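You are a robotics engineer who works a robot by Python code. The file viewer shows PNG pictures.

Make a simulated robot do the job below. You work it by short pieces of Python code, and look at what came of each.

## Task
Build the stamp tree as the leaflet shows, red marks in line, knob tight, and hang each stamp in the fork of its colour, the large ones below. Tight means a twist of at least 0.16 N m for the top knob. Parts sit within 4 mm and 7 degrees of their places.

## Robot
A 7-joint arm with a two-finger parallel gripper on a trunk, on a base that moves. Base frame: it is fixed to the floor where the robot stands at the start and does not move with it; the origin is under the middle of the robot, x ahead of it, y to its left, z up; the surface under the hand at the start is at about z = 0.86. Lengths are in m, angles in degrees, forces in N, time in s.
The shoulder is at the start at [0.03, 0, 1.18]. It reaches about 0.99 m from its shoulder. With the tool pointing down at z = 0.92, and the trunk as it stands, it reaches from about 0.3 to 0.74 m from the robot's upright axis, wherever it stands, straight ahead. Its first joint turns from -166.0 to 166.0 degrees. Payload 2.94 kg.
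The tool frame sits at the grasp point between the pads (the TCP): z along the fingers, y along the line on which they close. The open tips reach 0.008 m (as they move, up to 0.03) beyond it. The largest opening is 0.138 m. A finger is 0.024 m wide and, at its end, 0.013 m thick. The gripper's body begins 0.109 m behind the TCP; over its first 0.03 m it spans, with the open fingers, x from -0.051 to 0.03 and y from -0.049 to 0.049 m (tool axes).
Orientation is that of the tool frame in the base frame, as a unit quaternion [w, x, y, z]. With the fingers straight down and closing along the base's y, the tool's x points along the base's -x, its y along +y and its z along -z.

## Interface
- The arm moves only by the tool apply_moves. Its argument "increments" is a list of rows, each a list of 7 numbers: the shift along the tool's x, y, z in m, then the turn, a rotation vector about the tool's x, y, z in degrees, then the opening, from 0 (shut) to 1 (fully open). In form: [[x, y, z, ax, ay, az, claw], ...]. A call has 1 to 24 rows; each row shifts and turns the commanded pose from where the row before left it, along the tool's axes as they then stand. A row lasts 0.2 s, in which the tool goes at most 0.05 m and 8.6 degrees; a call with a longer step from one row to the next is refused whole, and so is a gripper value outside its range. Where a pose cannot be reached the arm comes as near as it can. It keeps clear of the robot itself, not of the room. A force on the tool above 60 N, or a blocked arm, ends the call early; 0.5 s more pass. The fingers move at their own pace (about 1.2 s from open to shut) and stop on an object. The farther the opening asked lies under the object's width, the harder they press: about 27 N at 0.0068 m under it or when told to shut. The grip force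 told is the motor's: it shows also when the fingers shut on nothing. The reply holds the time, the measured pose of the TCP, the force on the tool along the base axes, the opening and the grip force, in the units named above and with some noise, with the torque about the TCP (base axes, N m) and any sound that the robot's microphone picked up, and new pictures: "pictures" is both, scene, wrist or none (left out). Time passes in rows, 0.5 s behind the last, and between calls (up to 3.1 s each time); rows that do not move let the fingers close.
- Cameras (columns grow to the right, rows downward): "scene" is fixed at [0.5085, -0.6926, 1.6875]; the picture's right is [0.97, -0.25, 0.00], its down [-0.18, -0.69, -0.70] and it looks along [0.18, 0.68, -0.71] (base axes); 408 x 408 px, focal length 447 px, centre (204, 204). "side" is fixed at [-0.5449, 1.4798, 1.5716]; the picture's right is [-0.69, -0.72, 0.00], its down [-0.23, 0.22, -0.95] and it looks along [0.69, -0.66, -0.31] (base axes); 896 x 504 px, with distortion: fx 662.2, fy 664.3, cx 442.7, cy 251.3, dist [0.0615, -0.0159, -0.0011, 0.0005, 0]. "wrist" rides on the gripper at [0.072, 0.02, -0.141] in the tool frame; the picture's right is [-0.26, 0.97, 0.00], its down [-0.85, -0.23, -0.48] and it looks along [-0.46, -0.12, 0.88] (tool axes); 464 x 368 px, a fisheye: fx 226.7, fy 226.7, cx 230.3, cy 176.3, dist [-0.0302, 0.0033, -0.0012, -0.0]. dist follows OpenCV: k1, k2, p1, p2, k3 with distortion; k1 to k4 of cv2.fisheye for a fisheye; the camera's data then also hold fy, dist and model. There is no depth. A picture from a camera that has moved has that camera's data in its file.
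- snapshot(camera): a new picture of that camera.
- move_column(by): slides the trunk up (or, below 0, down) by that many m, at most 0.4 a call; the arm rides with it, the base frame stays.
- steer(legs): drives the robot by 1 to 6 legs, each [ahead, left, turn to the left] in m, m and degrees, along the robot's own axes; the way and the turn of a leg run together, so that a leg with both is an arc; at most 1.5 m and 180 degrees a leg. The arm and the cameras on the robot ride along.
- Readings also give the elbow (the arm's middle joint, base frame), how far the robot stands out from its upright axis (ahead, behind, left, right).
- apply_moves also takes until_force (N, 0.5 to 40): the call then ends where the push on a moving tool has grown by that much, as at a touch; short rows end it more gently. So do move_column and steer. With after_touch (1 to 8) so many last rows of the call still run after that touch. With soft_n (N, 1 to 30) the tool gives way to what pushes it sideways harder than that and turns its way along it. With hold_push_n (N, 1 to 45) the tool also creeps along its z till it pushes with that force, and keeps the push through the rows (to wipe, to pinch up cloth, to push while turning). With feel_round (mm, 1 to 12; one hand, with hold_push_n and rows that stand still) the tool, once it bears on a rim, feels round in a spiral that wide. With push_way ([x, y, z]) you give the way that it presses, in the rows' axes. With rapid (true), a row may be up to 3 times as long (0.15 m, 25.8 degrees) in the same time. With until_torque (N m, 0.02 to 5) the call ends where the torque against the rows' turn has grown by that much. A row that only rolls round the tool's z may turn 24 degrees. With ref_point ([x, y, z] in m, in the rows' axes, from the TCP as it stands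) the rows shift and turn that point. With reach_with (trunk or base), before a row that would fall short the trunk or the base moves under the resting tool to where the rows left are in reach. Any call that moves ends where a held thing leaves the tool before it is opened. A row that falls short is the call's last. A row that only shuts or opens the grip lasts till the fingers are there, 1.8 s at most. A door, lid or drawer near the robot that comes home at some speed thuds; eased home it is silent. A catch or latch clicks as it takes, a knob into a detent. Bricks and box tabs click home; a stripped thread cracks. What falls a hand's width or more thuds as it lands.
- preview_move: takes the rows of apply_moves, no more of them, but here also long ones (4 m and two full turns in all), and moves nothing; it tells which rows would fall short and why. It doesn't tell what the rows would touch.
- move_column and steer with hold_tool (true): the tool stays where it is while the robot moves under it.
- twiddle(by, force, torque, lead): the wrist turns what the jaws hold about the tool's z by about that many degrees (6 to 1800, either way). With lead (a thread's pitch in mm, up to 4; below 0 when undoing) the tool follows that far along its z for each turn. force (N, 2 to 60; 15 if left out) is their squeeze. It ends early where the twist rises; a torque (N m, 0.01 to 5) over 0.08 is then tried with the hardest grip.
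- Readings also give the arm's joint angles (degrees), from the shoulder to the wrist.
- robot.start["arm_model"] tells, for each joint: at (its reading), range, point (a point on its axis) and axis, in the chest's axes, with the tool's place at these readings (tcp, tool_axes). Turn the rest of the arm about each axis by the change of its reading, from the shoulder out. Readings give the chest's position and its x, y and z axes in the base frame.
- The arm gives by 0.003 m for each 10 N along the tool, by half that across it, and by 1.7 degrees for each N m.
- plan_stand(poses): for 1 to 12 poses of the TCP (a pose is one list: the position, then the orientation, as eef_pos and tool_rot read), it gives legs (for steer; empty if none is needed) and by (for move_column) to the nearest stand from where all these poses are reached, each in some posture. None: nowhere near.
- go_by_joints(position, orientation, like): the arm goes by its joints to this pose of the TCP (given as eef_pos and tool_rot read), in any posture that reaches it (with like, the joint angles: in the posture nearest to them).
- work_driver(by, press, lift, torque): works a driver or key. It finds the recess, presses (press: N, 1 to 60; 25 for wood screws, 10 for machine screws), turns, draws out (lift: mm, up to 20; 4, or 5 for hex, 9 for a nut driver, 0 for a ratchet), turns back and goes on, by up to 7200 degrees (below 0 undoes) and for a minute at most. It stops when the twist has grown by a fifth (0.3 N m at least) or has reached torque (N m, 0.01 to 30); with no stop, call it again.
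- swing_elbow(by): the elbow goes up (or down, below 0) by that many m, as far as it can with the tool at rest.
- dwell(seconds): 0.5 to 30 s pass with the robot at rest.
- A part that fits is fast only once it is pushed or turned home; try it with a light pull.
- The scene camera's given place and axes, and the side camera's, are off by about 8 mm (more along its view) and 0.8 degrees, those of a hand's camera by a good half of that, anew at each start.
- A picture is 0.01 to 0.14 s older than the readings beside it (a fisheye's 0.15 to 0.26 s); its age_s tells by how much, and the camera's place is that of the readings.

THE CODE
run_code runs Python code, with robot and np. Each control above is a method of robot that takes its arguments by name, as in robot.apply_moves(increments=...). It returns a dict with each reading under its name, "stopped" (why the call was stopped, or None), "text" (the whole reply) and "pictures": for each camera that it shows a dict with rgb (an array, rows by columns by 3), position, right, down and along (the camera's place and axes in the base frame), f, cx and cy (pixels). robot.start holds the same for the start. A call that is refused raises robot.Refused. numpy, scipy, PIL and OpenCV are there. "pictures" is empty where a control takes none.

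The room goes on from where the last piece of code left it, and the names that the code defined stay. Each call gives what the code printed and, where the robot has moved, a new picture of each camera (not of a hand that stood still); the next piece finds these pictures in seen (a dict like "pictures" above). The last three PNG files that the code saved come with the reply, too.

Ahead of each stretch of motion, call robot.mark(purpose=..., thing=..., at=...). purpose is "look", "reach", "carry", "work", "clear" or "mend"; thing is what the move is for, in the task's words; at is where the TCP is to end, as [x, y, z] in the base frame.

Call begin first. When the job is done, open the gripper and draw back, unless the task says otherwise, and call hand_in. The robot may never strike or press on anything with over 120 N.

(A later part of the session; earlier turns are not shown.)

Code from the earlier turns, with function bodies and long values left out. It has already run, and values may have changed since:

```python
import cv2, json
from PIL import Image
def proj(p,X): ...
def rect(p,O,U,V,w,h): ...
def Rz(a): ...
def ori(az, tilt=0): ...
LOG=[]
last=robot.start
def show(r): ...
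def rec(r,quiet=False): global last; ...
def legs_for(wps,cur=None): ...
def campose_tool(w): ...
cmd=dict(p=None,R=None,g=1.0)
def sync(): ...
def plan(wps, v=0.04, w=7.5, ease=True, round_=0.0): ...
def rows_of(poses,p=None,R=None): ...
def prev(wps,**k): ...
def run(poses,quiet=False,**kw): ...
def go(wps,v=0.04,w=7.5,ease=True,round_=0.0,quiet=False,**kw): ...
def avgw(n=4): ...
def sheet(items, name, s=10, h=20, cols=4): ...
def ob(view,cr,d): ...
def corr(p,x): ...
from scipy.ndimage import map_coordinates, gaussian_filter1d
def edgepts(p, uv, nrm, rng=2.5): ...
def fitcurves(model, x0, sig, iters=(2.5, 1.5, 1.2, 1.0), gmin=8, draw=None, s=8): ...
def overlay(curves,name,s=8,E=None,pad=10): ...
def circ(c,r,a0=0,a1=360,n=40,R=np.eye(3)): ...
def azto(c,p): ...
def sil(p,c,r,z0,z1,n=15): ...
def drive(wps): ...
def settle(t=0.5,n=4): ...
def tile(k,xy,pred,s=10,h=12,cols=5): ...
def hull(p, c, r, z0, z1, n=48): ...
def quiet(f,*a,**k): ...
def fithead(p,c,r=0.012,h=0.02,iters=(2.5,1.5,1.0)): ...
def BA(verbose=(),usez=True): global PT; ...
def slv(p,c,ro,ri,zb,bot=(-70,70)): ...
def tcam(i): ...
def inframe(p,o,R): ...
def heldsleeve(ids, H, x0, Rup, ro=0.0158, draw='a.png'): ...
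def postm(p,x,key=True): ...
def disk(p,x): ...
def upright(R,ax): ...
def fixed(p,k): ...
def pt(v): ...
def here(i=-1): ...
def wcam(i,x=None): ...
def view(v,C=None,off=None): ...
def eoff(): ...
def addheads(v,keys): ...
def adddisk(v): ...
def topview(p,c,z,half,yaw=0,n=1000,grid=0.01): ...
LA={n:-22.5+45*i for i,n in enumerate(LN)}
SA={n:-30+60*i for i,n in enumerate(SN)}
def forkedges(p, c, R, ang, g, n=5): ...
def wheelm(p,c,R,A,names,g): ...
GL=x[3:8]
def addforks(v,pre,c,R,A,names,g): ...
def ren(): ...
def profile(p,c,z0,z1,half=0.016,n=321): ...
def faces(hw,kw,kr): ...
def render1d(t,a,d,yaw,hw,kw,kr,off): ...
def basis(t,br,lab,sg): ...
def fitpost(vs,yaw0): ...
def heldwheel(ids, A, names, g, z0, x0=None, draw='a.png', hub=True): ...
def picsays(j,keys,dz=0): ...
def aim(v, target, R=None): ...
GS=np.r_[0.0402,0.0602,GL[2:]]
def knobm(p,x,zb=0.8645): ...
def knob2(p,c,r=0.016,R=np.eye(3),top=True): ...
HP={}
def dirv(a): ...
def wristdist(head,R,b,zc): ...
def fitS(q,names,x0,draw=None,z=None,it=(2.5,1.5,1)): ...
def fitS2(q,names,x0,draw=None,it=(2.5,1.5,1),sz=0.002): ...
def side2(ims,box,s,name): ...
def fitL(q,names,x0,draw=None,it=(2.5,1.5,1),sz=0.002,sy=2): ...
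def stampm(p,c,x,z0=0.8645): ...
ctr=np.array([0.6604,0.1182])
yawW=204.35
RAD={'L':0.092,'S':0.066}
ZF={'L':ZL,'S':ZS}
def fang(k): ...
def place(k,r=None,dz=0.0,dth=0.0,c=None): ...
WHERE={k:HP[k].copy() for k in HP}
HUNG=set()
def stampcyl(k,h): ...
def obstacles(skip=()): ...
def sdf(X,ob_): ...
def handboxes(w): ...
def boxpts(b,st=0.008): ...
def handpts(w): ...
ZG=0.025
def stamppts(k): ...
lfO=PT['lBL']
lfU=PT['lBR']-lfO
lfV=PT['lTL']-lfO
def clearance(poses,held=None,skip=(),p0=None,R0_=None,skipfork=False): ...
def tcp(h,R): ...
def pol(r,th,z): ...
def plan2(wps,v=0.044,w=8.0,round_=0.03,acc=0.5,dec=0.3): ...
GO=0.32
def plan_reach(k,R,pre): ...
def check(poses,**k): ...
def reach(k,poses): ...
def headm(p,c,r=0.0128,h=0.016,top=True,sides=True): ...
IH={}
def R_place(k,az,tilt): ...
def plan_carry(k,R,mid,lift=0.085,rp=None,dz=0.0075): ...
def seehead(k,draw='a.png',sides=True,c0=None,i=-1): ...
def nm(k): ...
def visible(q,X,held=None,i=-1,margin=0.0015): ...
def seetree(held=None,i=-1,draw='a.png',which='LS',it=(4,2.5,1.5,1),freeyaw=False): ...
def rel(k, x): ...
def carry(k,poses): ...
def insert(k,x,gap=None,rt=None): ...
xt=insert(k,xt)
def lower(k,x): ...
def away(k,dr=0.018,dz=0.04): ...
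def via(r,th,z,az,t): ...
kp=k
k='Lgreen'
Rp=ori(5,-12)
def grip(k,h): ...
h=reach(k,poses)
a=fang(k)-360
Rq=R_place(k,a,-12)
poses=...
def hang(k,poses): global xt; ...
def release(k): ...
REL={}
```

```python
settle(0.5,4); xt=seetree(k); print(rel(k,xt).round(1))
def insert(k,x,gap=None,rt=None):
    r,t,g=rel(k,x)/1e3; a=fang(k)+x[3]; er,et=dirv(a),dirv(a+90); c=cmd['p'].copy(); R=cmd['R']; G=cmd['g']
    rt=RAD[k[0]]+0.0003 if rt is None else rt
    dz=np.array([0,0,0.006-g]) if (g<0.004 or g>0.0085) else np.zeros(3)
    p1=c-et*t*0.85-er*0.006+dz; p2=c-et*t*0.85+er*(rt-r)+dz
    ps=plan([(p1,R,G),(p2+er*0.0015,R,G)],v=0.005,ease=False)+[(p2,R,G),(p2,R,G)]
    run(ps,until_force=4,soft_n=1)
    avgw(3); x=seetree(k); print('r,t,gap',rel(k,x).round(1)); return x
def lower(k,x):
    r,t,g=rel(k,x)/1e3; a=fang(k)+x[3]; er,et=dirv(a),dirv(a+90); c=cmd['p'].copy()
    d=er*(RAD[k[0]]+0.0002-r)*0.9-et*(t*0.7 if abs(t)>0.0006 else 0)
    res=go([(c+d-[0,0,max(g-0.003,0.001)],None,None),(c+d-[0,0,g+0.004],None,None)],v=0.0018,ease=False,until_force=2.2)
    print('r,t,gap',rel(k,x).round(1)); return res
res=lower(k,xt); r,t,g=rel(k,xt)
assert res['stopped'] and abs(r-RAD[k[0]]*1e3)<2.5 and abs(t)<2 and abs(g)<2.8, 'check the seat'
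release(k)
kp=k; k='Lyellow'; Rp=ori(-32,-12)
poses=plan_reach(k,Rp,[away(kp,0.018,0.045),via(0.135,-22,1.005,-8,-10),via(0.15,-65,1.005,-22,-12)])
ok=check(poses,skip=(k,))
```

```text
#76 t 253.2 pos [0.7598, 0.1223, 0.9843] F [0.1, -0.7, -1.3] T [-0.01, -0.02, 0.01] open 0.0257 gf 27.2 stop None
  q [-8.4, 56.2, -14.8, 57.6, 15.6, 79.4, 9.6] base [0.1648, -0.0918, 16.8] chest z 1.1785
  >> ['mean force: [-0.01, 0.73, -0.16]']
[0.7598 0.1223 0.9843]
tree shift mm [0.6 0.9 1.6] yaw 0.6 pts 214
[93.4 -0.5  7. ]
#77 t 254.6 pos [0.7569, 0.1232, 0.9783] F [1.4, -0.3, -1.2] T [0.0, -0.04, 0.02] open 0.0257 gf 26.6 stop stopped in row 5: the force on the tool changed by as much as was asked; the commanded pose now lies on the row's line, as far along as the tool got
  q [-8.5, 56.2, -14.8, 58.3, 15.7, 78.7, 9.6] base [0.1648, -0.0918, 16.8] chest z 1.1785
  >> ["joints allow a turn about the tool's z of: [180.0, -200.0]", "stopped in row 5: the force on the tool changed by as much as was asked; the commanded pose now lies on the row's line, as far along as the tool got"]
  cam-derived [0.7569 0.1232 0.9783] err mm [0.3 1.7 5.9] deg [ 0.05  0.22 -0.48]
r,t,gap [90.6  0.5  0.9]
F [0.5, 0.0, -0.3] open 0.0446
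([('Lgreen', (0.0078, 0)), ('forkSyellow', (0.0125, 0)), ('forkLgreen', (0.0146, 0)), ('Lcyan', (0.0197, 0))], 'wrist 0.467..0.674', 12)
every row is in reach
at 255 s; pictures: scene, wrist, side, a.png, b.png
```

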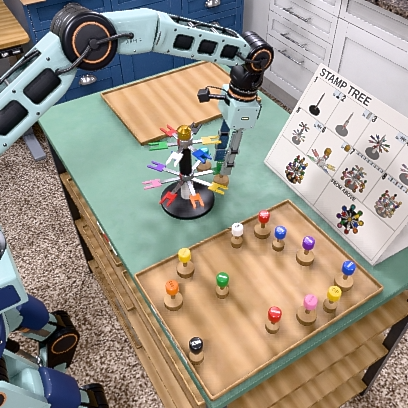

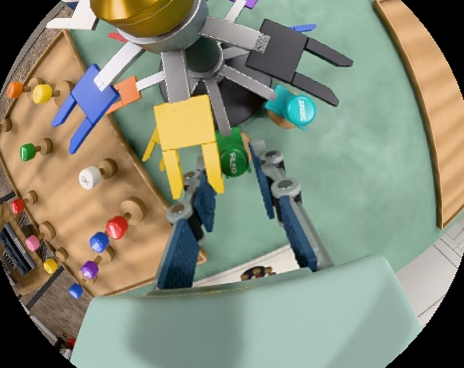

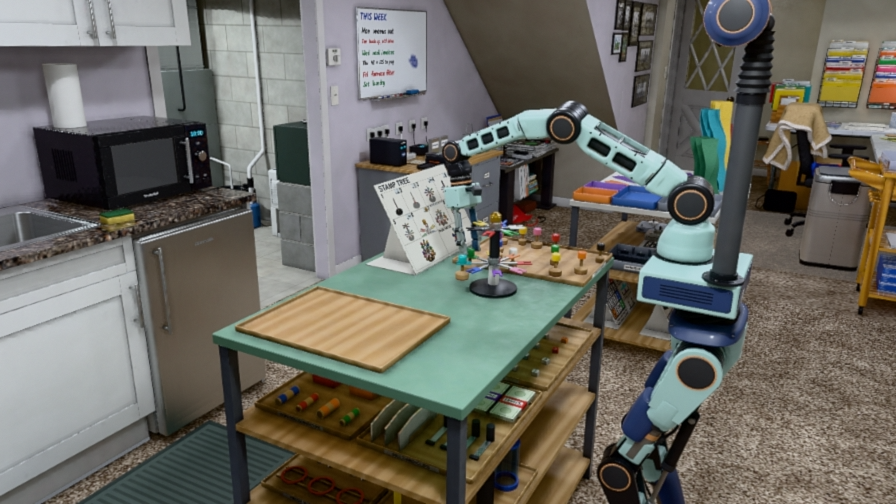

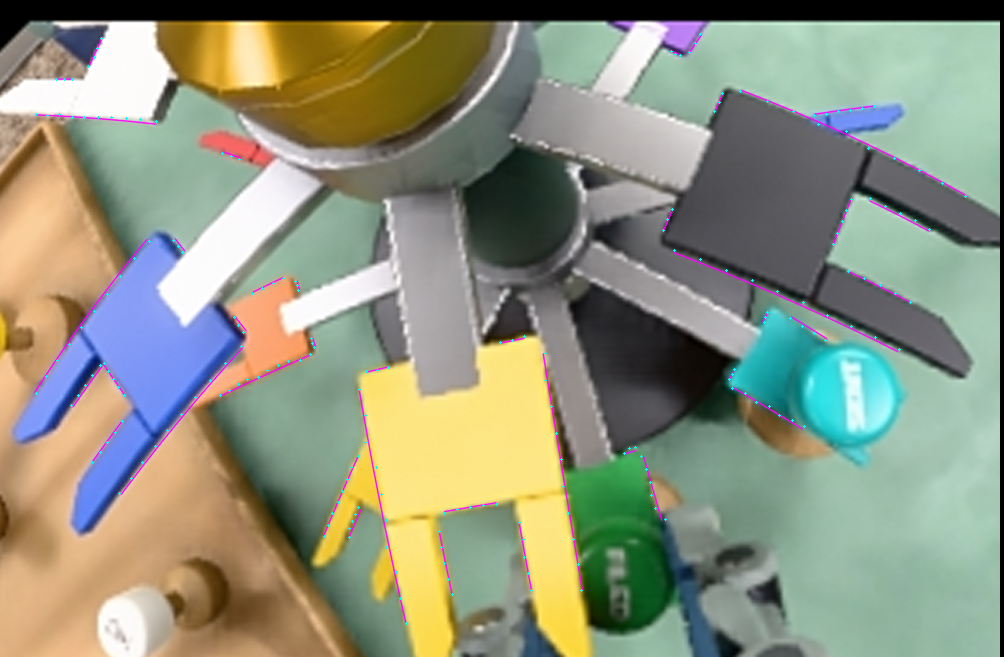

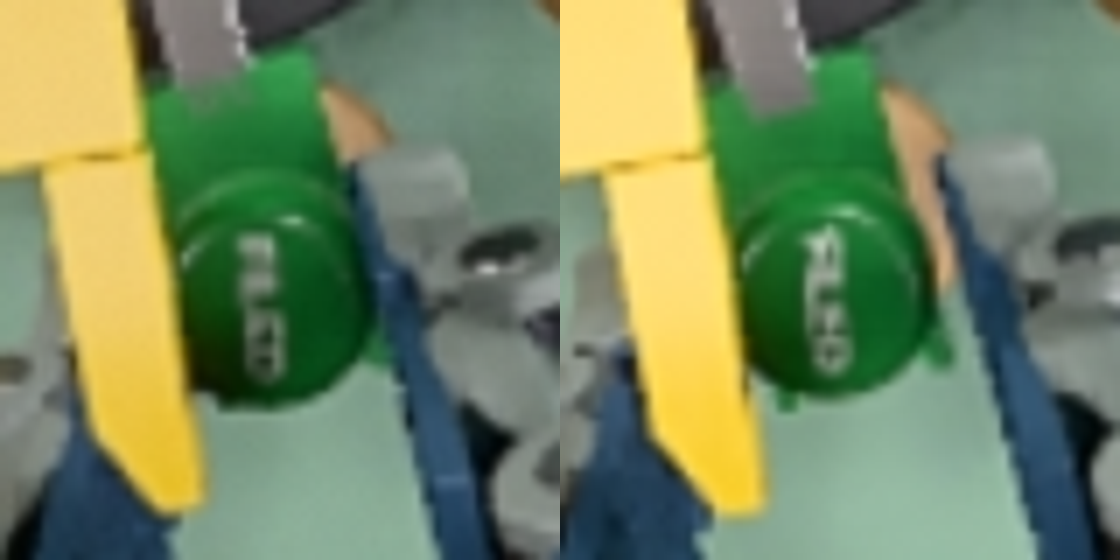

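```python
h=reach(k,poses); grip(k,h)
a=fang(k)-720; print(a); Rq=R_place(k,a,-12)
poses=plan_carry(k,Rq,[(pol(0.16,-84,0.99),ori(-38,-12)),(pol(0.138,-63,0.966),ori(-42,-12))],lift=0.065)
ok=check(poses,held=k)
```

```text
#79 t 257.9 pos [0.6113, -0.1092, 0.9503] F [-0.2, -0.3, -1.0] T [0.02, 0.01, 0.03] open 0.0446 gf 0.0 stop None
  q [5.5, 34.2, -23.1, 108.7, 21.7, 53.0, 7.0] base [0.1648, -0.0918, 16.8] chest z 1.1781
  >> ["joints allow a turn about the tool's z of: [200.0, -250.0]"]
  cam-derived [ 0.6113 -0.1092  0.9503] err mm [ 1.4 -0.8  2. ] deg [-0.12  0.2   0.4 ]
head seen [ 0.6034 -0.1049  0.9238] vs map mm [-2.1  0.7  0. ] in tool mm [ 3.2 -0.4 27.8]
#80 t 258.6 pos [0.6093, -0.108, 0.9486] F [0.4, -0.2, 0.2] T [0.01, -0.02, 0.02] open 0.0253 gf 26.7 stop None
  q [5.3, 34.0, -23.1, 109.3, 21.7, 52.5, 7.0] base [0.1648, -0.0918, 16.8] chest z 1.1781
  >> ["joints allow a turn about the tool's z of: [200.0, -250.0]"]
  cam-derived [ 0.6093 -0.108   0.9486] err mm [ 2.1 -0.6  1.8] deg [-0.15  0.09  0.4 ]
in hand mm [ 0.8  0.7 25.5] from before [ 1.4 -0.3 25.6]
-403.15
([('forkLyellow', (0.0087, 8)), ('forkLorange', (0.0212, 5)), ('Swhite', (0.0228, 5)), ('forkSblue', (0.0403, 5))], 'wrist 0.469..0.610', 9)
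every row is in reach
at 259 s; pictures: scene, wrist, side, a.png, b.png
```

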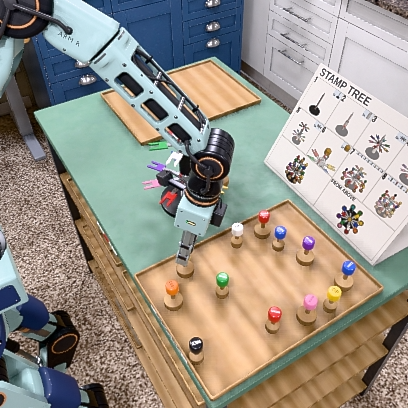

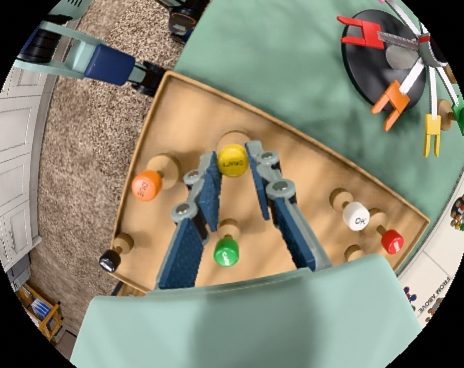

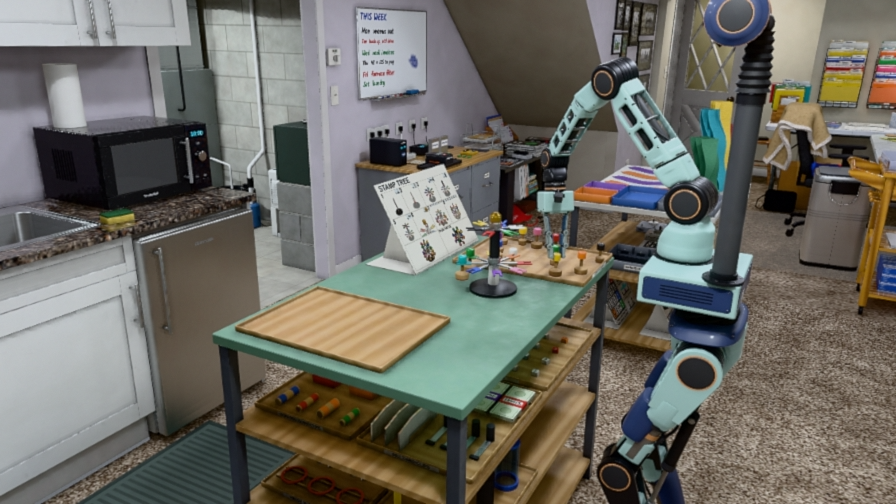

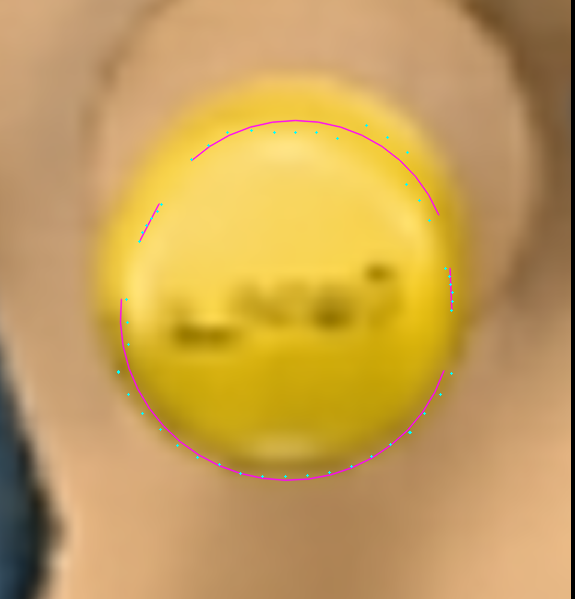

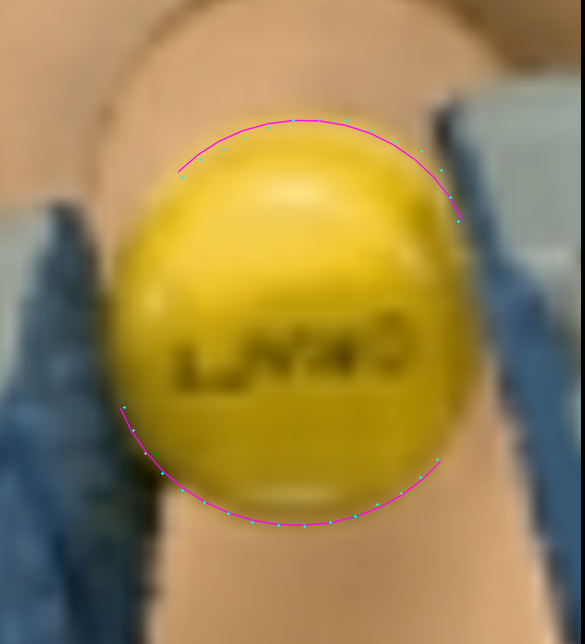

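```python
def seehead(k,draw='a.png',sides=True,c0=None,i=-1):
    q=view(len(LOG)-1 if i==-1 else i); c0=np.array(HP[k] if c0 is None else c0); lab=cv2.cvtColor(q['rgb'],cv2.COLOR_RGB2LAB).astype(float)*[0.5,1.5,1.5]
    cs=headm(q,c0,0.0126,sides=sides); X=np.vstack([c[1] for c in cs]); cu=proj(q,c0)[0]; uv=proj(q,X); nr=uv-cu; nr/=np.linalg.norm(nr,axis=1)[:,None]; best=(-1,0,0)
    sm=lambda u: np.stack([map_coordinates(lab[:,:,c],[u[:,1],u[:,0]],order=1) for c in range(3)],-1)
    for dx in np.arange(-0.006,0.0061,0.0005):
        for dy in np.arange(-0.006,0.0061,0.0005):
            u=proj(q,X+[dx,dy,0]); s_=np.sqrt(np.linalg.norm(sm(u+1.3*nr)-sm(u-1.3*nr),axis=1)).sum()
            if s_>best[0]: best=(s_,dx,dy)
    x=quiet(fitcurves,lambda x: headm(q,[x[0],x[1],c0[2]],0.0126,sides=sides),[c0[0]+best[1],c0[1]+best[2]],[.001,.001],iters=(1.2,1),gmin=4,draw=draw,s=10)
    return np.r_[x[:2],c0[2]]
print((seehead(k,draw='c.png',i=79)-HP[k])*1e3)
IH['v'][0]=0.0008
hang(k,poses)
kp=k; k='Lorange'; Rp=ori(-70,-12)
poses=plan_reach(k,Rp,[away(kp,0.018,0.045),via(0.16,-65,1.005,-52,-12)])
ok=check(poses,skip=(k,))
```

```text
[-3.4208  1.6687  0.    ]
#81 t 260.9 pos [0.7536, 0.0286, 0.9865] F [0.0, -0.9, 0.2] T [-0.02, -0.01, 0.0] open 0.0253 gf 26.7 stop None
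  q [-2.4, 48.1, -21.1, 74.4, 25.8, 70.1, 35.9] base [0.1648, -0.0918, 16.8] chest z 1.1781
  >> ["joints allow a turn about the tool's z of: [150.0, -250.0]"]
  cam-derived [0.7536 0.0286 0.9865] err mm [-1.  -0.9  1.4] deg [ 0.05 -0.1  -0.27]
tree shift mm [0.2 0.8 1.7] yaw 0.96 pts 226
r,t,gap [123.5  -4.    7.2]
#82 t 262.9 pos [0.7322, 0.0522, 0.987] F [0.7, 0.2, -1.6] T [0.0, 0.01, 0.0] open 0.0253 gf 26.7 stop None
  q [-5.6, 45.4, -20.8, 79.4, 25.7, 67.5, 37.7] base [0.1648, -0.0918, 16.8] chest z 1.1781
  >> ["joints allow a turn about the tool's z of: [150.0, -260.0]"]
  cam-derived [0.7322 0.0522 0.987 ] err mm [-1.5 -0.8  1.9] deg [ 0.05 -0.1  -0.27]
tree shift mm [-0.4  2.   2. ] yaw 0.84 pts 216
r,t,gap [93.1 -1.2  7.4]
#83 t 264.9 pos [0.7323, 0.0533, 0.9775] F [0.6, -0.6, 0.9] T [0.03, 0.0, -0.04] open 0.0253 gf 27.1 stop stopped in row 7: the force on the tool changed by as much as was asked; the commanded pose now lies on the row's line, as far along as the tool got
  q [-5.5, 46.1, -20.5, 79.7, 26.0, 66.6, 37.5] base [0.1648, -0.0918, 16.8] chest z 1.1781
  >> ["joints allow a turn about the tool's z of: [150.0, -260.0]", "stopped in row 7: the force on the tool changed by as much as was asked; the commanded pose now lies on the row's line, as far along as the tool got"]
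  cam-derived [0.7323 0.0533 0.9775] err mm [-1.4 -0.8  3.8] deg [ 0.05 -0.1  -0.27]
r,t,gap [92.4 -0.3 -2.1]
F [1.0, -0.4, -0.2] open 0.044
([('Lyellow', (0.008, 0)), ('forkSblue', (0.013, 0)), ('forkLyellow', (0.014, 0)), ('Lgreen', (0.0199, 0))], 'wrist 0.421..0.602', 12)
every row is in reach
at 266 s; pictures: scene, wrist, side, c.png, a.png, b.png
```

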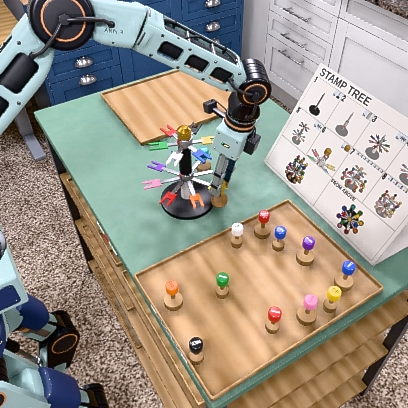

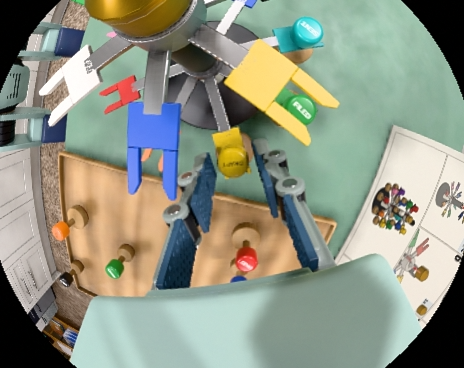

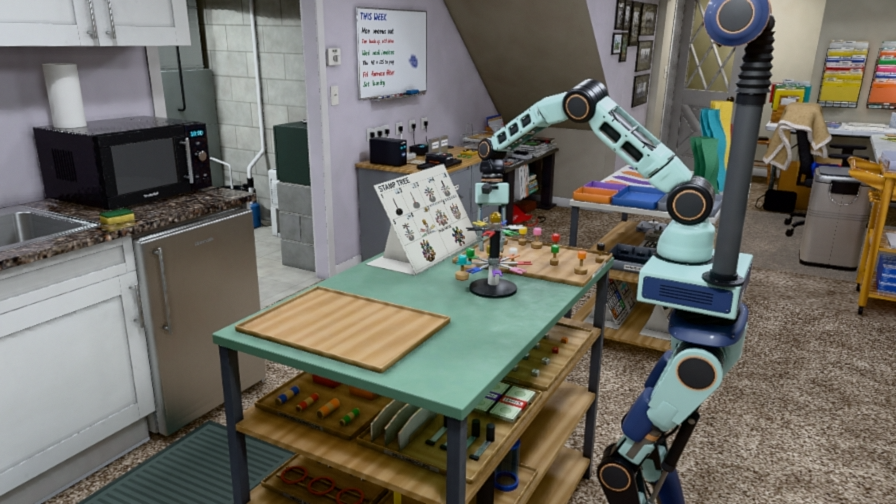

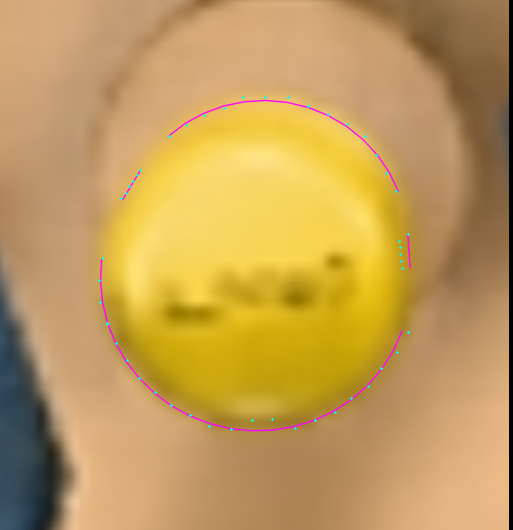

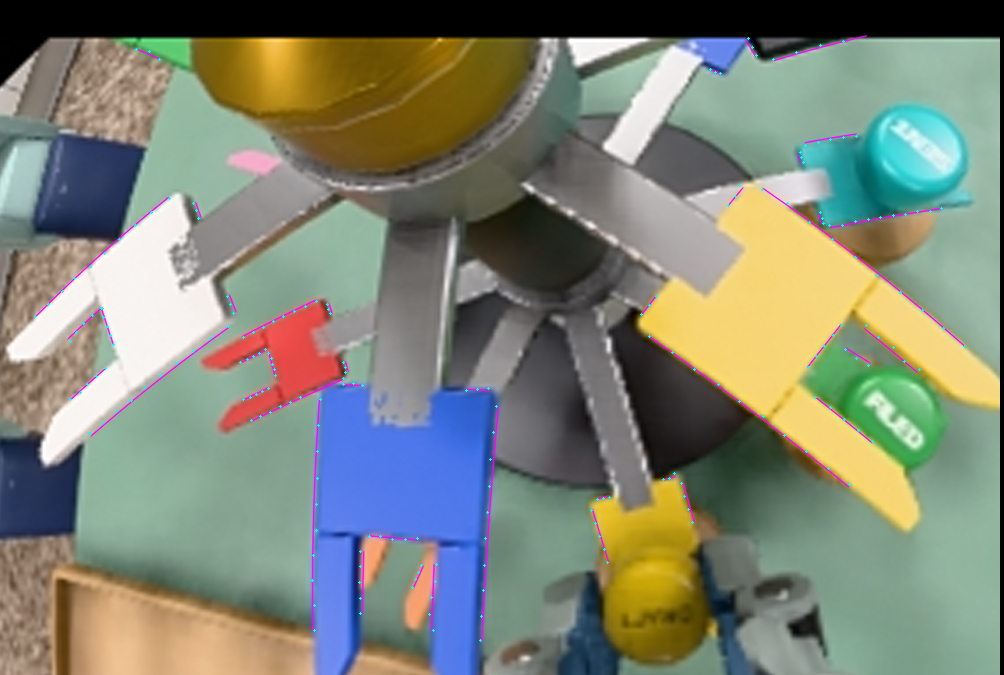

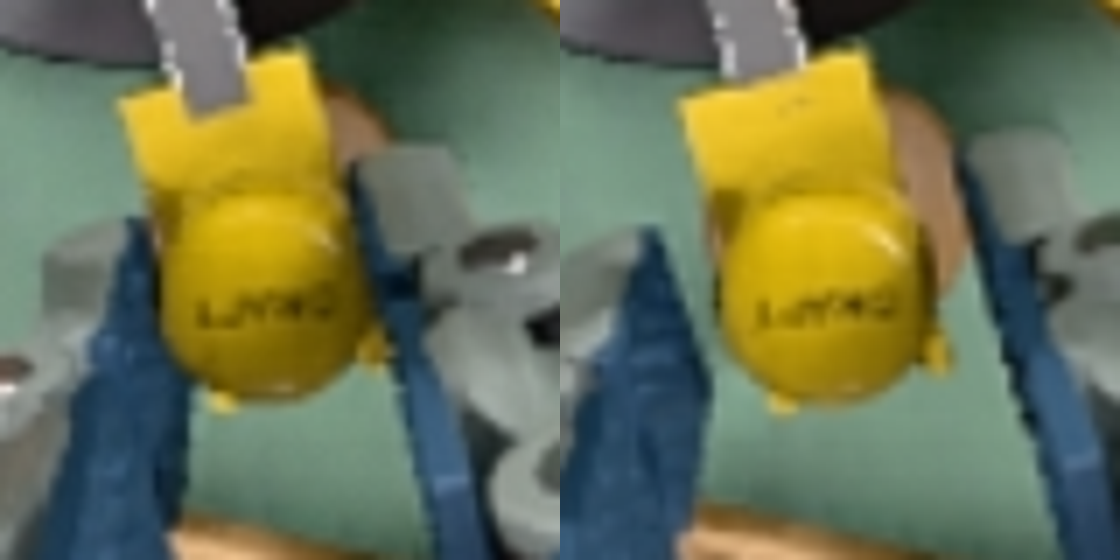

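```python
def reach(k,poses):
    robot.mark(purpose='reach',thing=nm(k),at=[float(x) for x in poses[-1][0]])
    run(poses+[poses[-1]]*2); avgw(4)
    h=seehead(k); p,R=here(); print('head seen',h,'vs map mm',((h-HP[k])*1e3).round(1),'in tool mm',(R.T@(h-p)*1e3).round(1)); return h
def carry(k,poses):
    robot.mark(purpose='carry',thing=nm(k),at=[float(x) for x in tcp(place(k),poses[-1][1])])
    run(poses+[poses[-1]]*2); avgw(4); x=seetree(k); print('r,t,gap',rel(k,x).round(1)); return x
h=reach(k,poses); grip(k,h)
Rq=R_place(k,fang(k)-360,-12)
poses=plan_carry(k,Rq,[(pol(0.17,-91,0.961),ori(-87,-12))],lift=0.05)
ok=check(poses,held=k)
```

```text
#85 t 268.4 pos [0.565, -0.185, 0.9482] F [0.2, -0.5, -0.2] T [0.0, -0.01, -0.02] open 0.044 gf 0.0 stop None
  q [14.8, 30.0, -28.5, 118.6, 30.9, 47.9, 21.8] base [0.1648, -0.0918, 16.8] chest z 1.1781
  >> ['mean force: [0.5, 0.01, -0.23]', "joints allow a turn about the tool's z of: [180.0, -280.0]"]
  cam-derived [ 0.565  -0.185   0.9482] err mm [-0.1 -1.1  0.1] deg [0.18 0.17 0.49]
head seen [ 0.562  -0.1779  0.9237] vs map mm [-1.3  1.1  0. ] in tool mm [ 2.3 -0.2 25.6]
#86 t 269.1 pos [0.5651, -0.1833, 0.9486] F [-0.8, -0.2, 0.1] T [-0.01, 0.0, 0.0] open 0.025 gf 26.9 stop None
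  q [14.6, 30.0, -28.5, 118.7, 31.0, 47.8, 21.9] base [0.1648, -0.0918, 16.8] chest z 1.1781
  >> ["joints allow a turn about the tool's z of: [180.0, -280.0]"]
  cam-derived [ 0.5651 -0.1833  0.9486] err mm [ 0.6 -1.   0.1] deg [0.02 0.14 0.49]
in hand mm [ 0.2 -0.7 25.5] from before [ 0.7 -0.9 25.6]
([('forkLorange', (0.0087, 7)), ('forkSblue', (0.0405, 7)), ('foot', (0.0461, 7)), ('Lyellow', (0.0479, 7))], 'wrist 0.424..0.477', 8)
every row is in reach
at 269 s; pictures: scene, wrist, side, a.png, b.png
```

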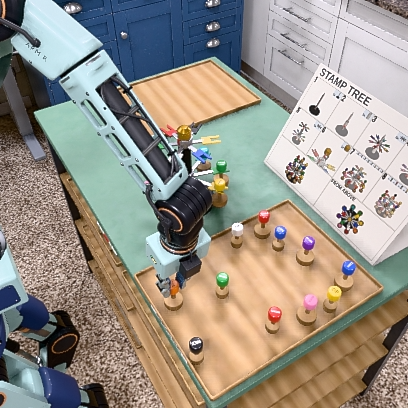

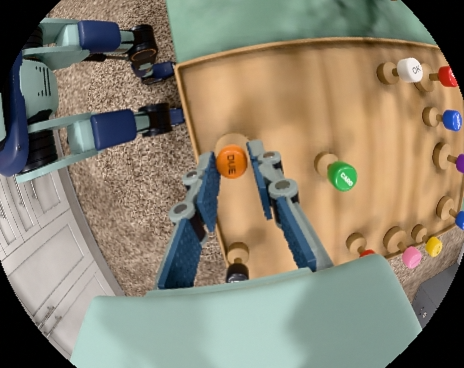

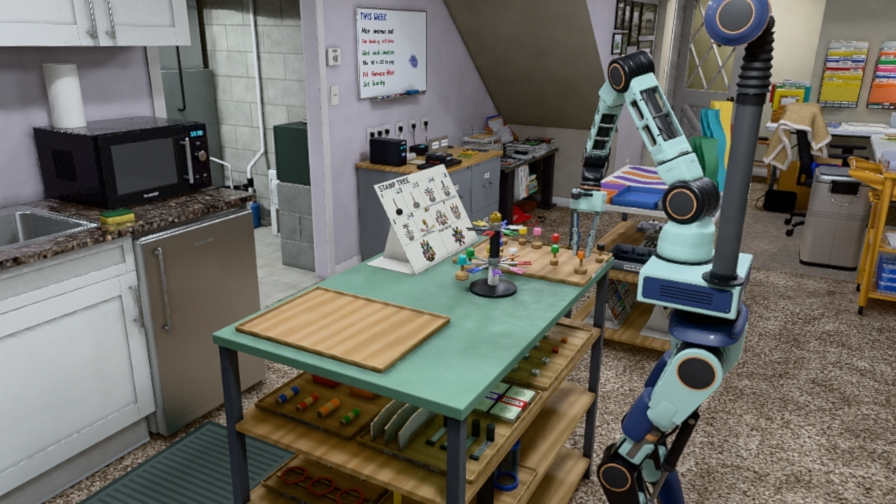

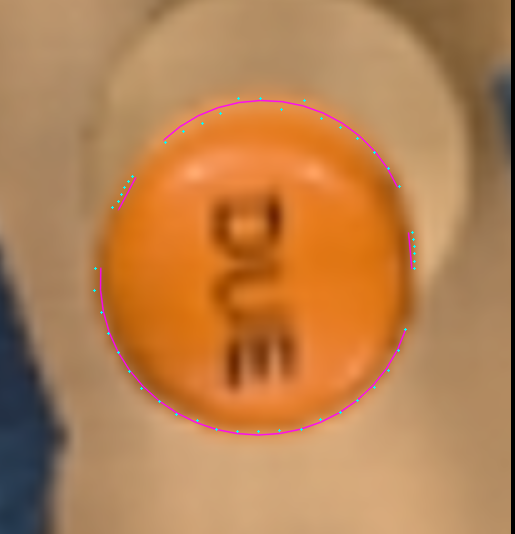

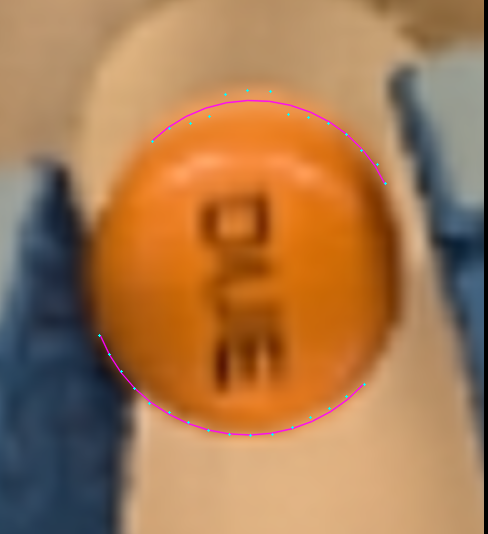

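```python
def carry(k,poses):
    robot.mark(purpose='carry',thing=nm(k),at=[float(x) for x in tcp(place(k),poses[-1][1])])
    run(poses+[poses[-1]]*2); avgw(4); x=seetree(k)
    p,R=here(); v=R.T@(seehead(k,draw='c.png',sides=False,c0=pt(IH['v']))-p); print('in hand now',(v*1e3).round(1),'assumed',(IH['v']*1e3).round(1))
    assert np.abs(v-IH['v']).max()<0.003 and 0.022<last['opening']<0.028, 'stamp moved in the grip'
    print('r,t,gap',rel(k,x).round(1)); return x
hang(k,poses)
kp=k; k='Lblue'; Rp=ori(-30,12)
poses=plan_reach(k,Rp,[away(kp,0.022,0.045),via(0.2,-72,1.01,-68,-3)])
ok=check(poses,skip=(k,))
```

```text
#87 t 271.3 pos [0.6647, -0.0124, 0.986] F [0.6, 0.0, -0.8] T [0.03, 0.01, 0.02] open 0.025 gf 27.0 stop None
  q [-7.6, 31.6, -29.0, 107.2, 35.5, 51.1, 63.1] base [0.1648, -0.0918, 16.8] chest z 1.1777
  >> ['mean force: [0.3, 0.2, 0.04]', "joints allow a turn about the tool's z of: [130.0, -310.0]"]
  cam-derived [ 0.6647 -0.0124  0.986 ] err mm [ 0.5 -1.9  0.8] deg [ 0.12 -0.14 -0.22]
tree shift mm [-0.3 -0.7  1.5] yaw 0.99 pts 225
in hand now [ 0.1  0.6 25.5] assumed [ 0.5  0.4 25.6]
r,t,gap [124.1  -1.3   6.8]
#88 t 273.5 pos [0.6648, 0.02, 0.9862] F [-0.3, 0.0, -0.7] T [0.0, 0.0, 0.01] open 0.025 gf 26.5 stop None
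  q [-10.9, 31.7, -28.3, 106.7, 35.5, 50.3, 67.0] base [0.1648, -0.0918, 16.8] chest z 1.1777
  >> ["joints allow a turn about the tool's z of: [120.0, -320.0]"]
  cam-derived [0.6648 0.02   0.9862] err mm [ 1.1 -1.3  1. ] deg [-0.05 -0.14 -0.22]
tree shift mm [0.9 1.4 1.4] yaw 1.07 pts 218
r,t,gap [93.9 -1.   7. ]
#89 t 275.5 pos [0.6656, 0.0215, 0.9772] F [1.1, 0.2, 0.0] T [0.04, 0.01, 0.01] open 0.025 gf 26.9 stop stopped in row 7: the force on the tool changed by as much as was asked; the commanded pose now lies on the row's line, as far along as the tool got
  q [-10.5, 32.5, -27.8, 107.0, 36.3, 49.3, 66.4] base [0.1648, -0.0918, 16.8] chest z 1.1777
  >> ["joints allow a turn about the tool's z of: [120.0, -320.0]", "stopped in row 7: the force on the tool changed by as much as was asked; the commanded pose now lies on the row's line, as far along as the tool got"]
  cam-derived [0.6656 0.0215 0.9772] err mm [ 1.2 -1.3  3. ] deg [ 0.11 -0.14 -0.14]
r,t,gap [92.4 -0.2 -2. ]
F [0.2, -0.2, 0.9] open 0.0445
([('Lorange', (0.0076, 0)), ('forkLorange', (0.0136, 0)), ('forkSblue', (0.0154, 0)), ('Syellow', (0.0166, 12))], 'wrist 0.480..0.688', 13)
every row is in reach
at 276 s; pictures: scene, wrist, side, c.png, a.png, b.png
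```

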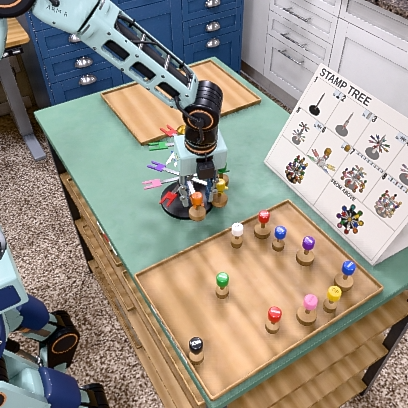

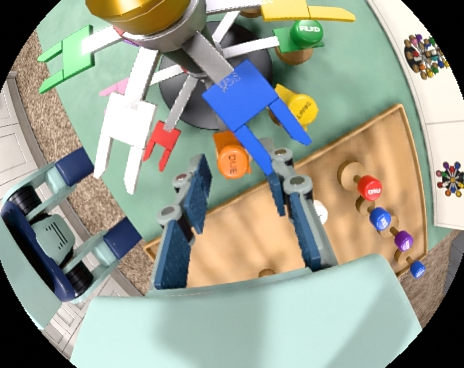

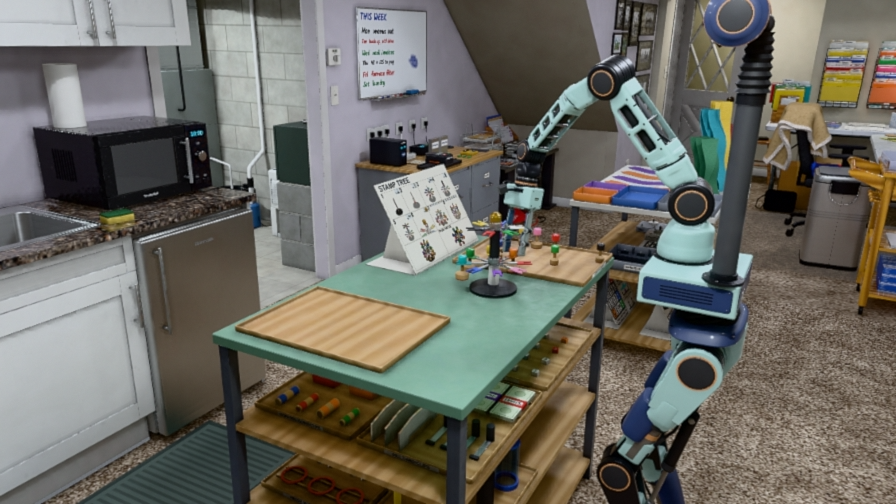

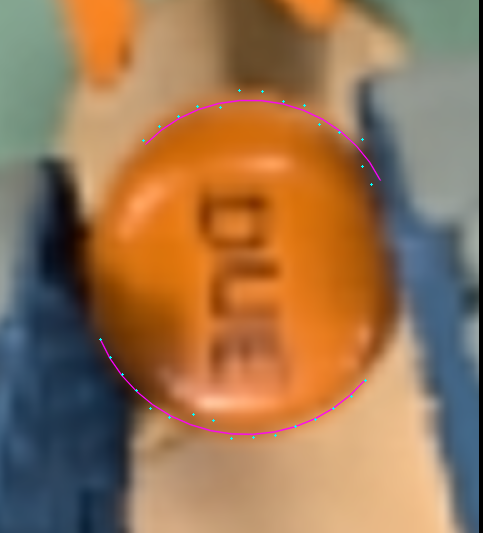

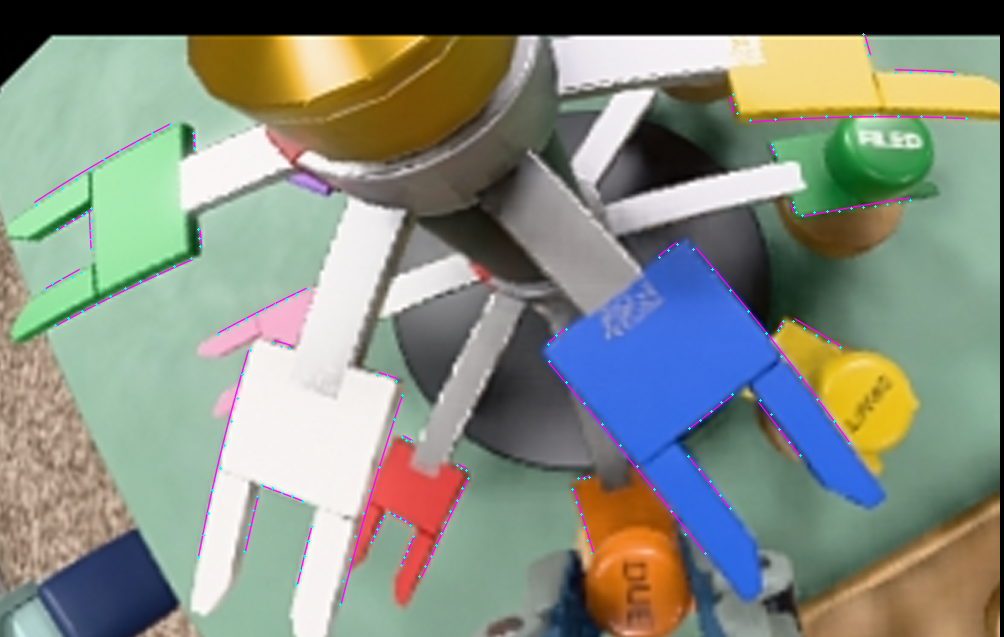

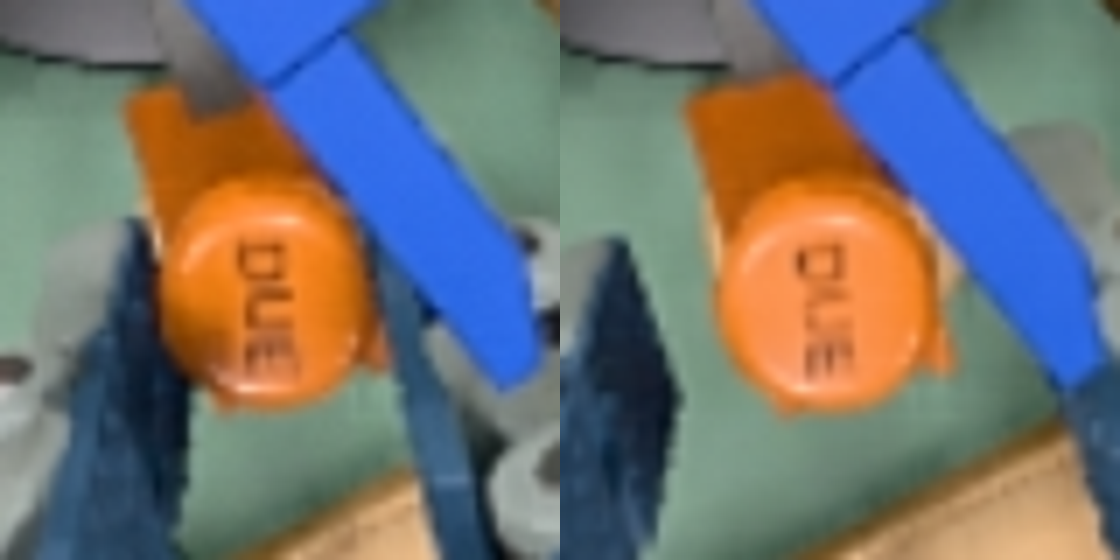

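```python
h=reach(k,poses); grip(k,h)
Rq=R_place(k,fang(k)-180,12)
poses=plan_carry(k,Rq,[(pol(0.185,-15,1.03),ori(-48,12)),(pol(0.162,25,1.03),ori(-62,12)),(pol(0.155,55,1.01),ori(-75,12)),(pol(0.142,75,0.966),ori(-84,12))],lift=0.098)
ok=check(poses,held=k)
```

```text
#91 t 279.4 pos [0.9233, -0.2252, 0.9477] F [-0.5, 0.0, -0.3] T [0.0, 0.02, 0.02] open 0.0445 gf 0.1 stop None
  q [19.3, 68.2, -21.1, 40.6, 16.9, 62.1, 15.0] base [0.1648, -0.0918, 16.8] chest z 1.1777
  >> ['mean force: [0.02, -0.46, 0.19]', "joints allow a turn about the tool's z of: [170.0, -200.0]"]
  cam-derived [ 0.9233 -0.2252  0.9477] err mm [-0.1 -1.9 -0.5] deg [-0.21  0.4  -0.35]
head seen [ 0.9282 -0.2243  0.9237] vs map mm [0.2 1.6 0. ] in tool mm [ 1.2  3.4 24.2]
#92 t 280.0 pos [0.9235, -0.2228, 0.9468] F [0.2, 0.6, -0.2] T [-0.02, -0.01, 0.0] open 0.0257 gf 27.1 stop None
  q [19.1, 68.3, -21.1, 40.6, 16.9, 62.1, 15.2] base [0.1648, -0.0918, 16.8] chest z 1.1777
  >> ["joints allow a turn about the tool's z of: [170.0, -200.0]"]
  cam-derived [ 0.9235 -0.2228  0.9468] err mm [-1.1 -1.5 -1.4] deg [-0.24  0.29 -0.34]
in hand mm [ 1.7  0.6 23.2] from before [ 0.1  1.2 23.5]
([('forkLblue', (0.0064, 18)), ('forkLcyan', (0.0227, 15)), ('Lcyan', (0.0277, 14)), ('Syellow', (0.0302, 0))], 'wrist 0.602..0.697', 19)
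every row is in reach
at 280 s; pictures: scene, wrist, side, a.png, b.png
```

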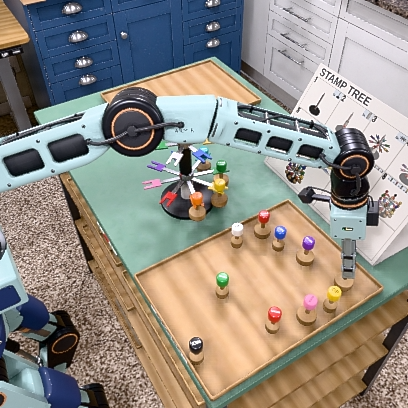

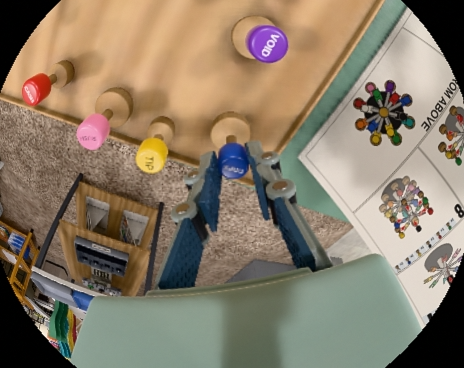

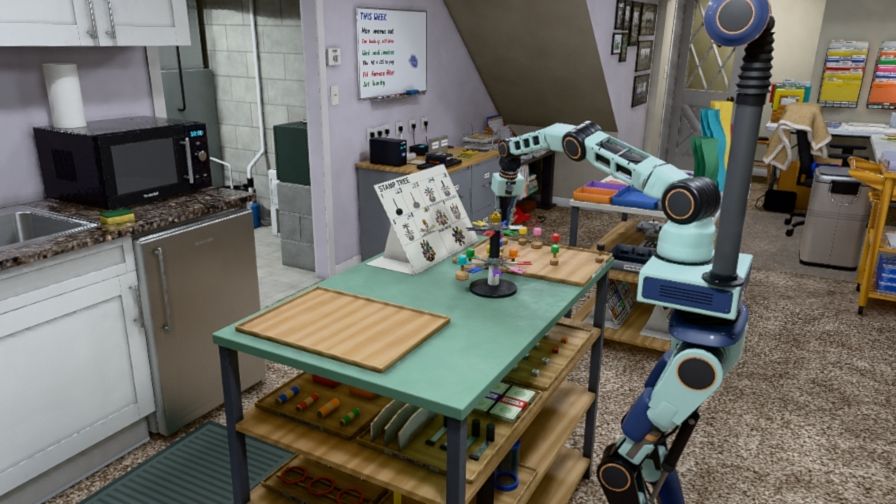

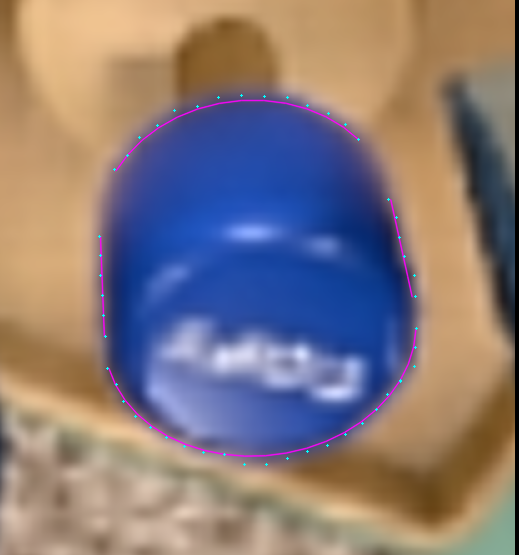

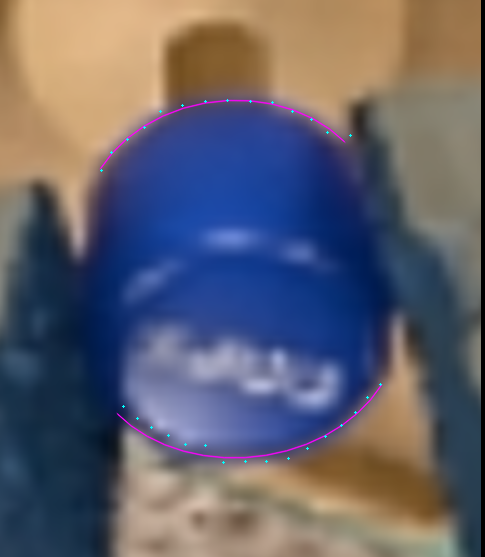

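```python
lf=rect(view(len(LOG)-1),lfO+lfU*0.55+lfV*0.40,lfU*0.40,-lfV*0.38,int(np.linalg.norm(lfU)*0.4*7000),int(np.linalg.norm(lfV)*0.38*7000))
IH['v']=np.array([0.0014,0.0004,0.0233])
hang(k,poses)
Image.fromarray(lf).save('c.png')
kp=k; k='Lpurple'; Rp=ori(-50,12)
poses=plan_reach(k,Rp,[away(kp,0.022,0.05),via(0.15,55,1.005,-78,12),via(0.165,10,1.005,-65,12)])
ok=check(poses,skip=(k,))
```

```text
#93 t 284.4 pos [0.6537, 0.246, 0.9845] F [-0.7, 0.2, -0.1] T [-0.02, 0.0, 0.02] open 0.0257 gf 26.9 stop None
  q [-45.0, 51.0, -37.3, 76.5, 19.8, 67.6, 113.6] base [0.1648, -0.0918, 16.8] chest z 1.1776
  >> ['mean force: [-0.28, 0.12, -0.38]', "joints allow a turn about the tool's z of: [80.0, -320.0]"]
  cam-derived [0.6537 0.246  0.9845] err mm [-2.3  1.   1.1] deg [-0.06 -0.07  0.08]
tree shift mm [-0.6  5.1  5.8] yaw 0.44 pts 69
in hand now [ 1.8  0.7 23.2] assumed [ 1.4  0.4 23.3]
r,t,gap [119.4   0.9   2.8]
Traceback (most recent call last):
  File "code85", line 4, in <module>
    hang(k,poses)
    ~~~~^^^^^^^^^
  File "code78", line 5, in hang
    assert abs(t)<7 and 1<g<13 and np.abs(xt[:3]).max()<0.005, 'check the picture'
           ^^^^^^^^^^^^^^^^^^^^^^^^^^^^^^^^^^^^^^^^^^^^^^^^^^
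AssertionError: check the picture
at 284 s; pictures: scene, wrist, side, a.png, c.png
```

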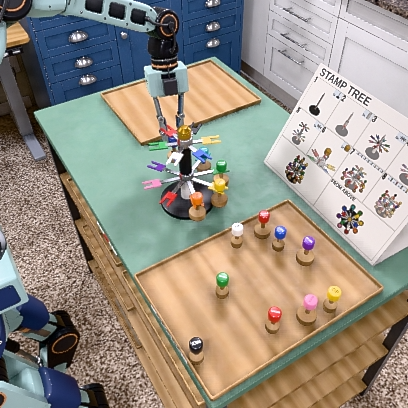

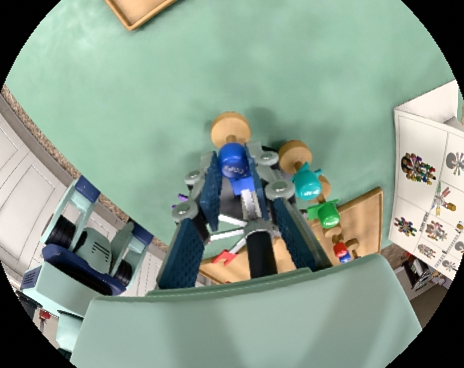

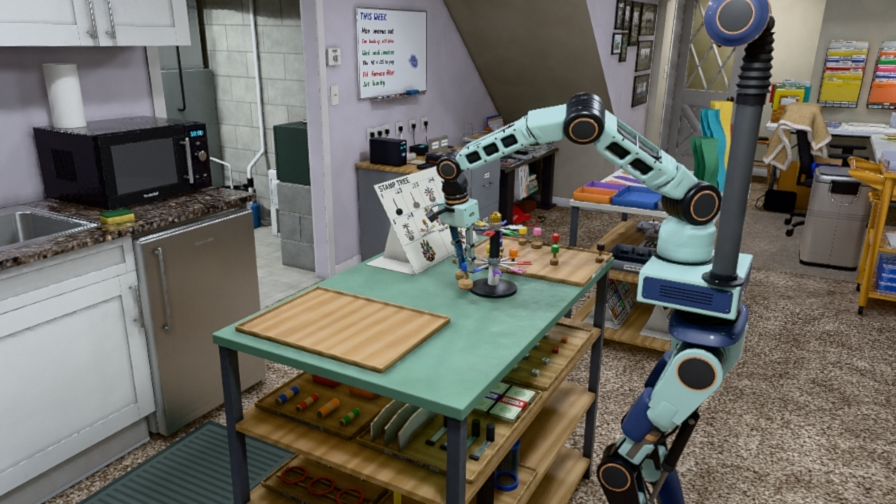

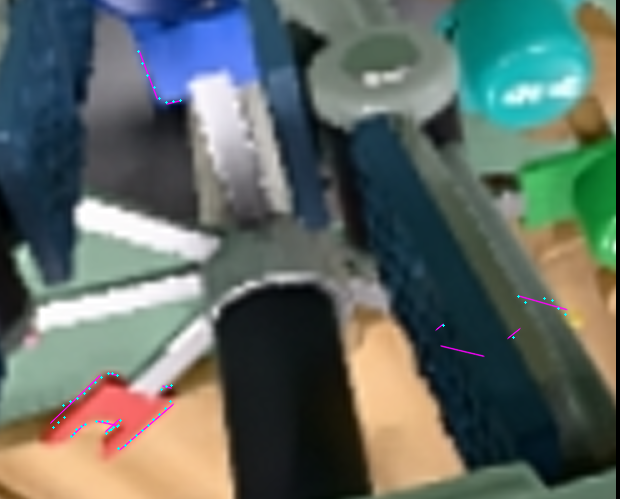

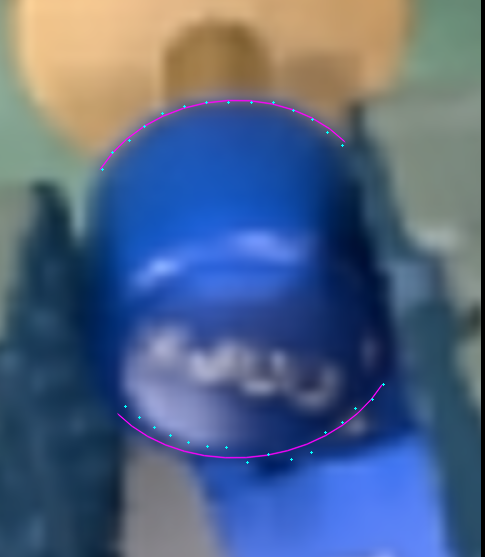

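```python
seetree_full=seetree
def spoke(p,c,R,ang,g):
    Rf=R@Rz(ang); cam=Rf.T@(p['position']-c); out=[]
    for s_ in (1,-1):
        z=-0.004 if (cam[1]-s_*0.005)*s_>0 else 0; n=12 if g[0]>0.05 else 6
        out.append(np.c_[np.linspace(0.023,g[0]-0.002,n),np.full(n,s_*0.005),np.full(n,z)]@Rf.T+c)
    return out
def seetree2(held,i=-1,draw='a.png',it=(3.5,2,1.2,1),dz=0.0006,yaw=0.3):
    i=len(LOG)-1 if i==-1 else i; q=view(i); cs=[]; own=[]
    for s_,A,g in (('L',LA,GL),('S',SA,GS)):
        for n in A:
            c=np.r_[ctr,ZF[s_]]; e=[X for _,X in forkedges(q,c,Rz(yawW),A[n],g,n=7)]+spoke(q,c,Rz(yawW),A[n],g)
            if held and s_!=held[0] and held[0]=='S': continue
            cs+=e; own+=[s_+n==held]*len(e)
    ok=visible(q,np.vstack(cs),held,i,margin=0.001); keep=[]; j=0; no=0
    for X,o in zip(cs,own):
        m_=ok[j:j+len(X)]; j+=len(X)
        if m_.sum()>=3: keep+=[X[m_]]*(3 if o else 1); no+=m_.sum()*o
    c0=np.r_[ctr,0]
    x=quiet(fitcurves,lambda x:[(q,(X-c0)@Rz(yaw).T+c0+[x[0],x[1],dz]) for X in keep],[0,0],[.003,.003],iters=it,draw=draw,s=7)
    x=np.r_[x,dz,yaw]; print('tree shift mm',(x[:3]*1e3).round(1),'pts',sum(map(len,keep)),'own',no)
    return x
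seetree=seetree2
xt=seetree(k); print(rel(k,xt).round(1))
Image.fromarray(lf).save('c.png')
```

```text
tree shift mm [-1.5 -2.9  0.6] pts 203 own 23
[127.3  -0.    8. ]
at 284 s; pictures: a.png, c.png
```

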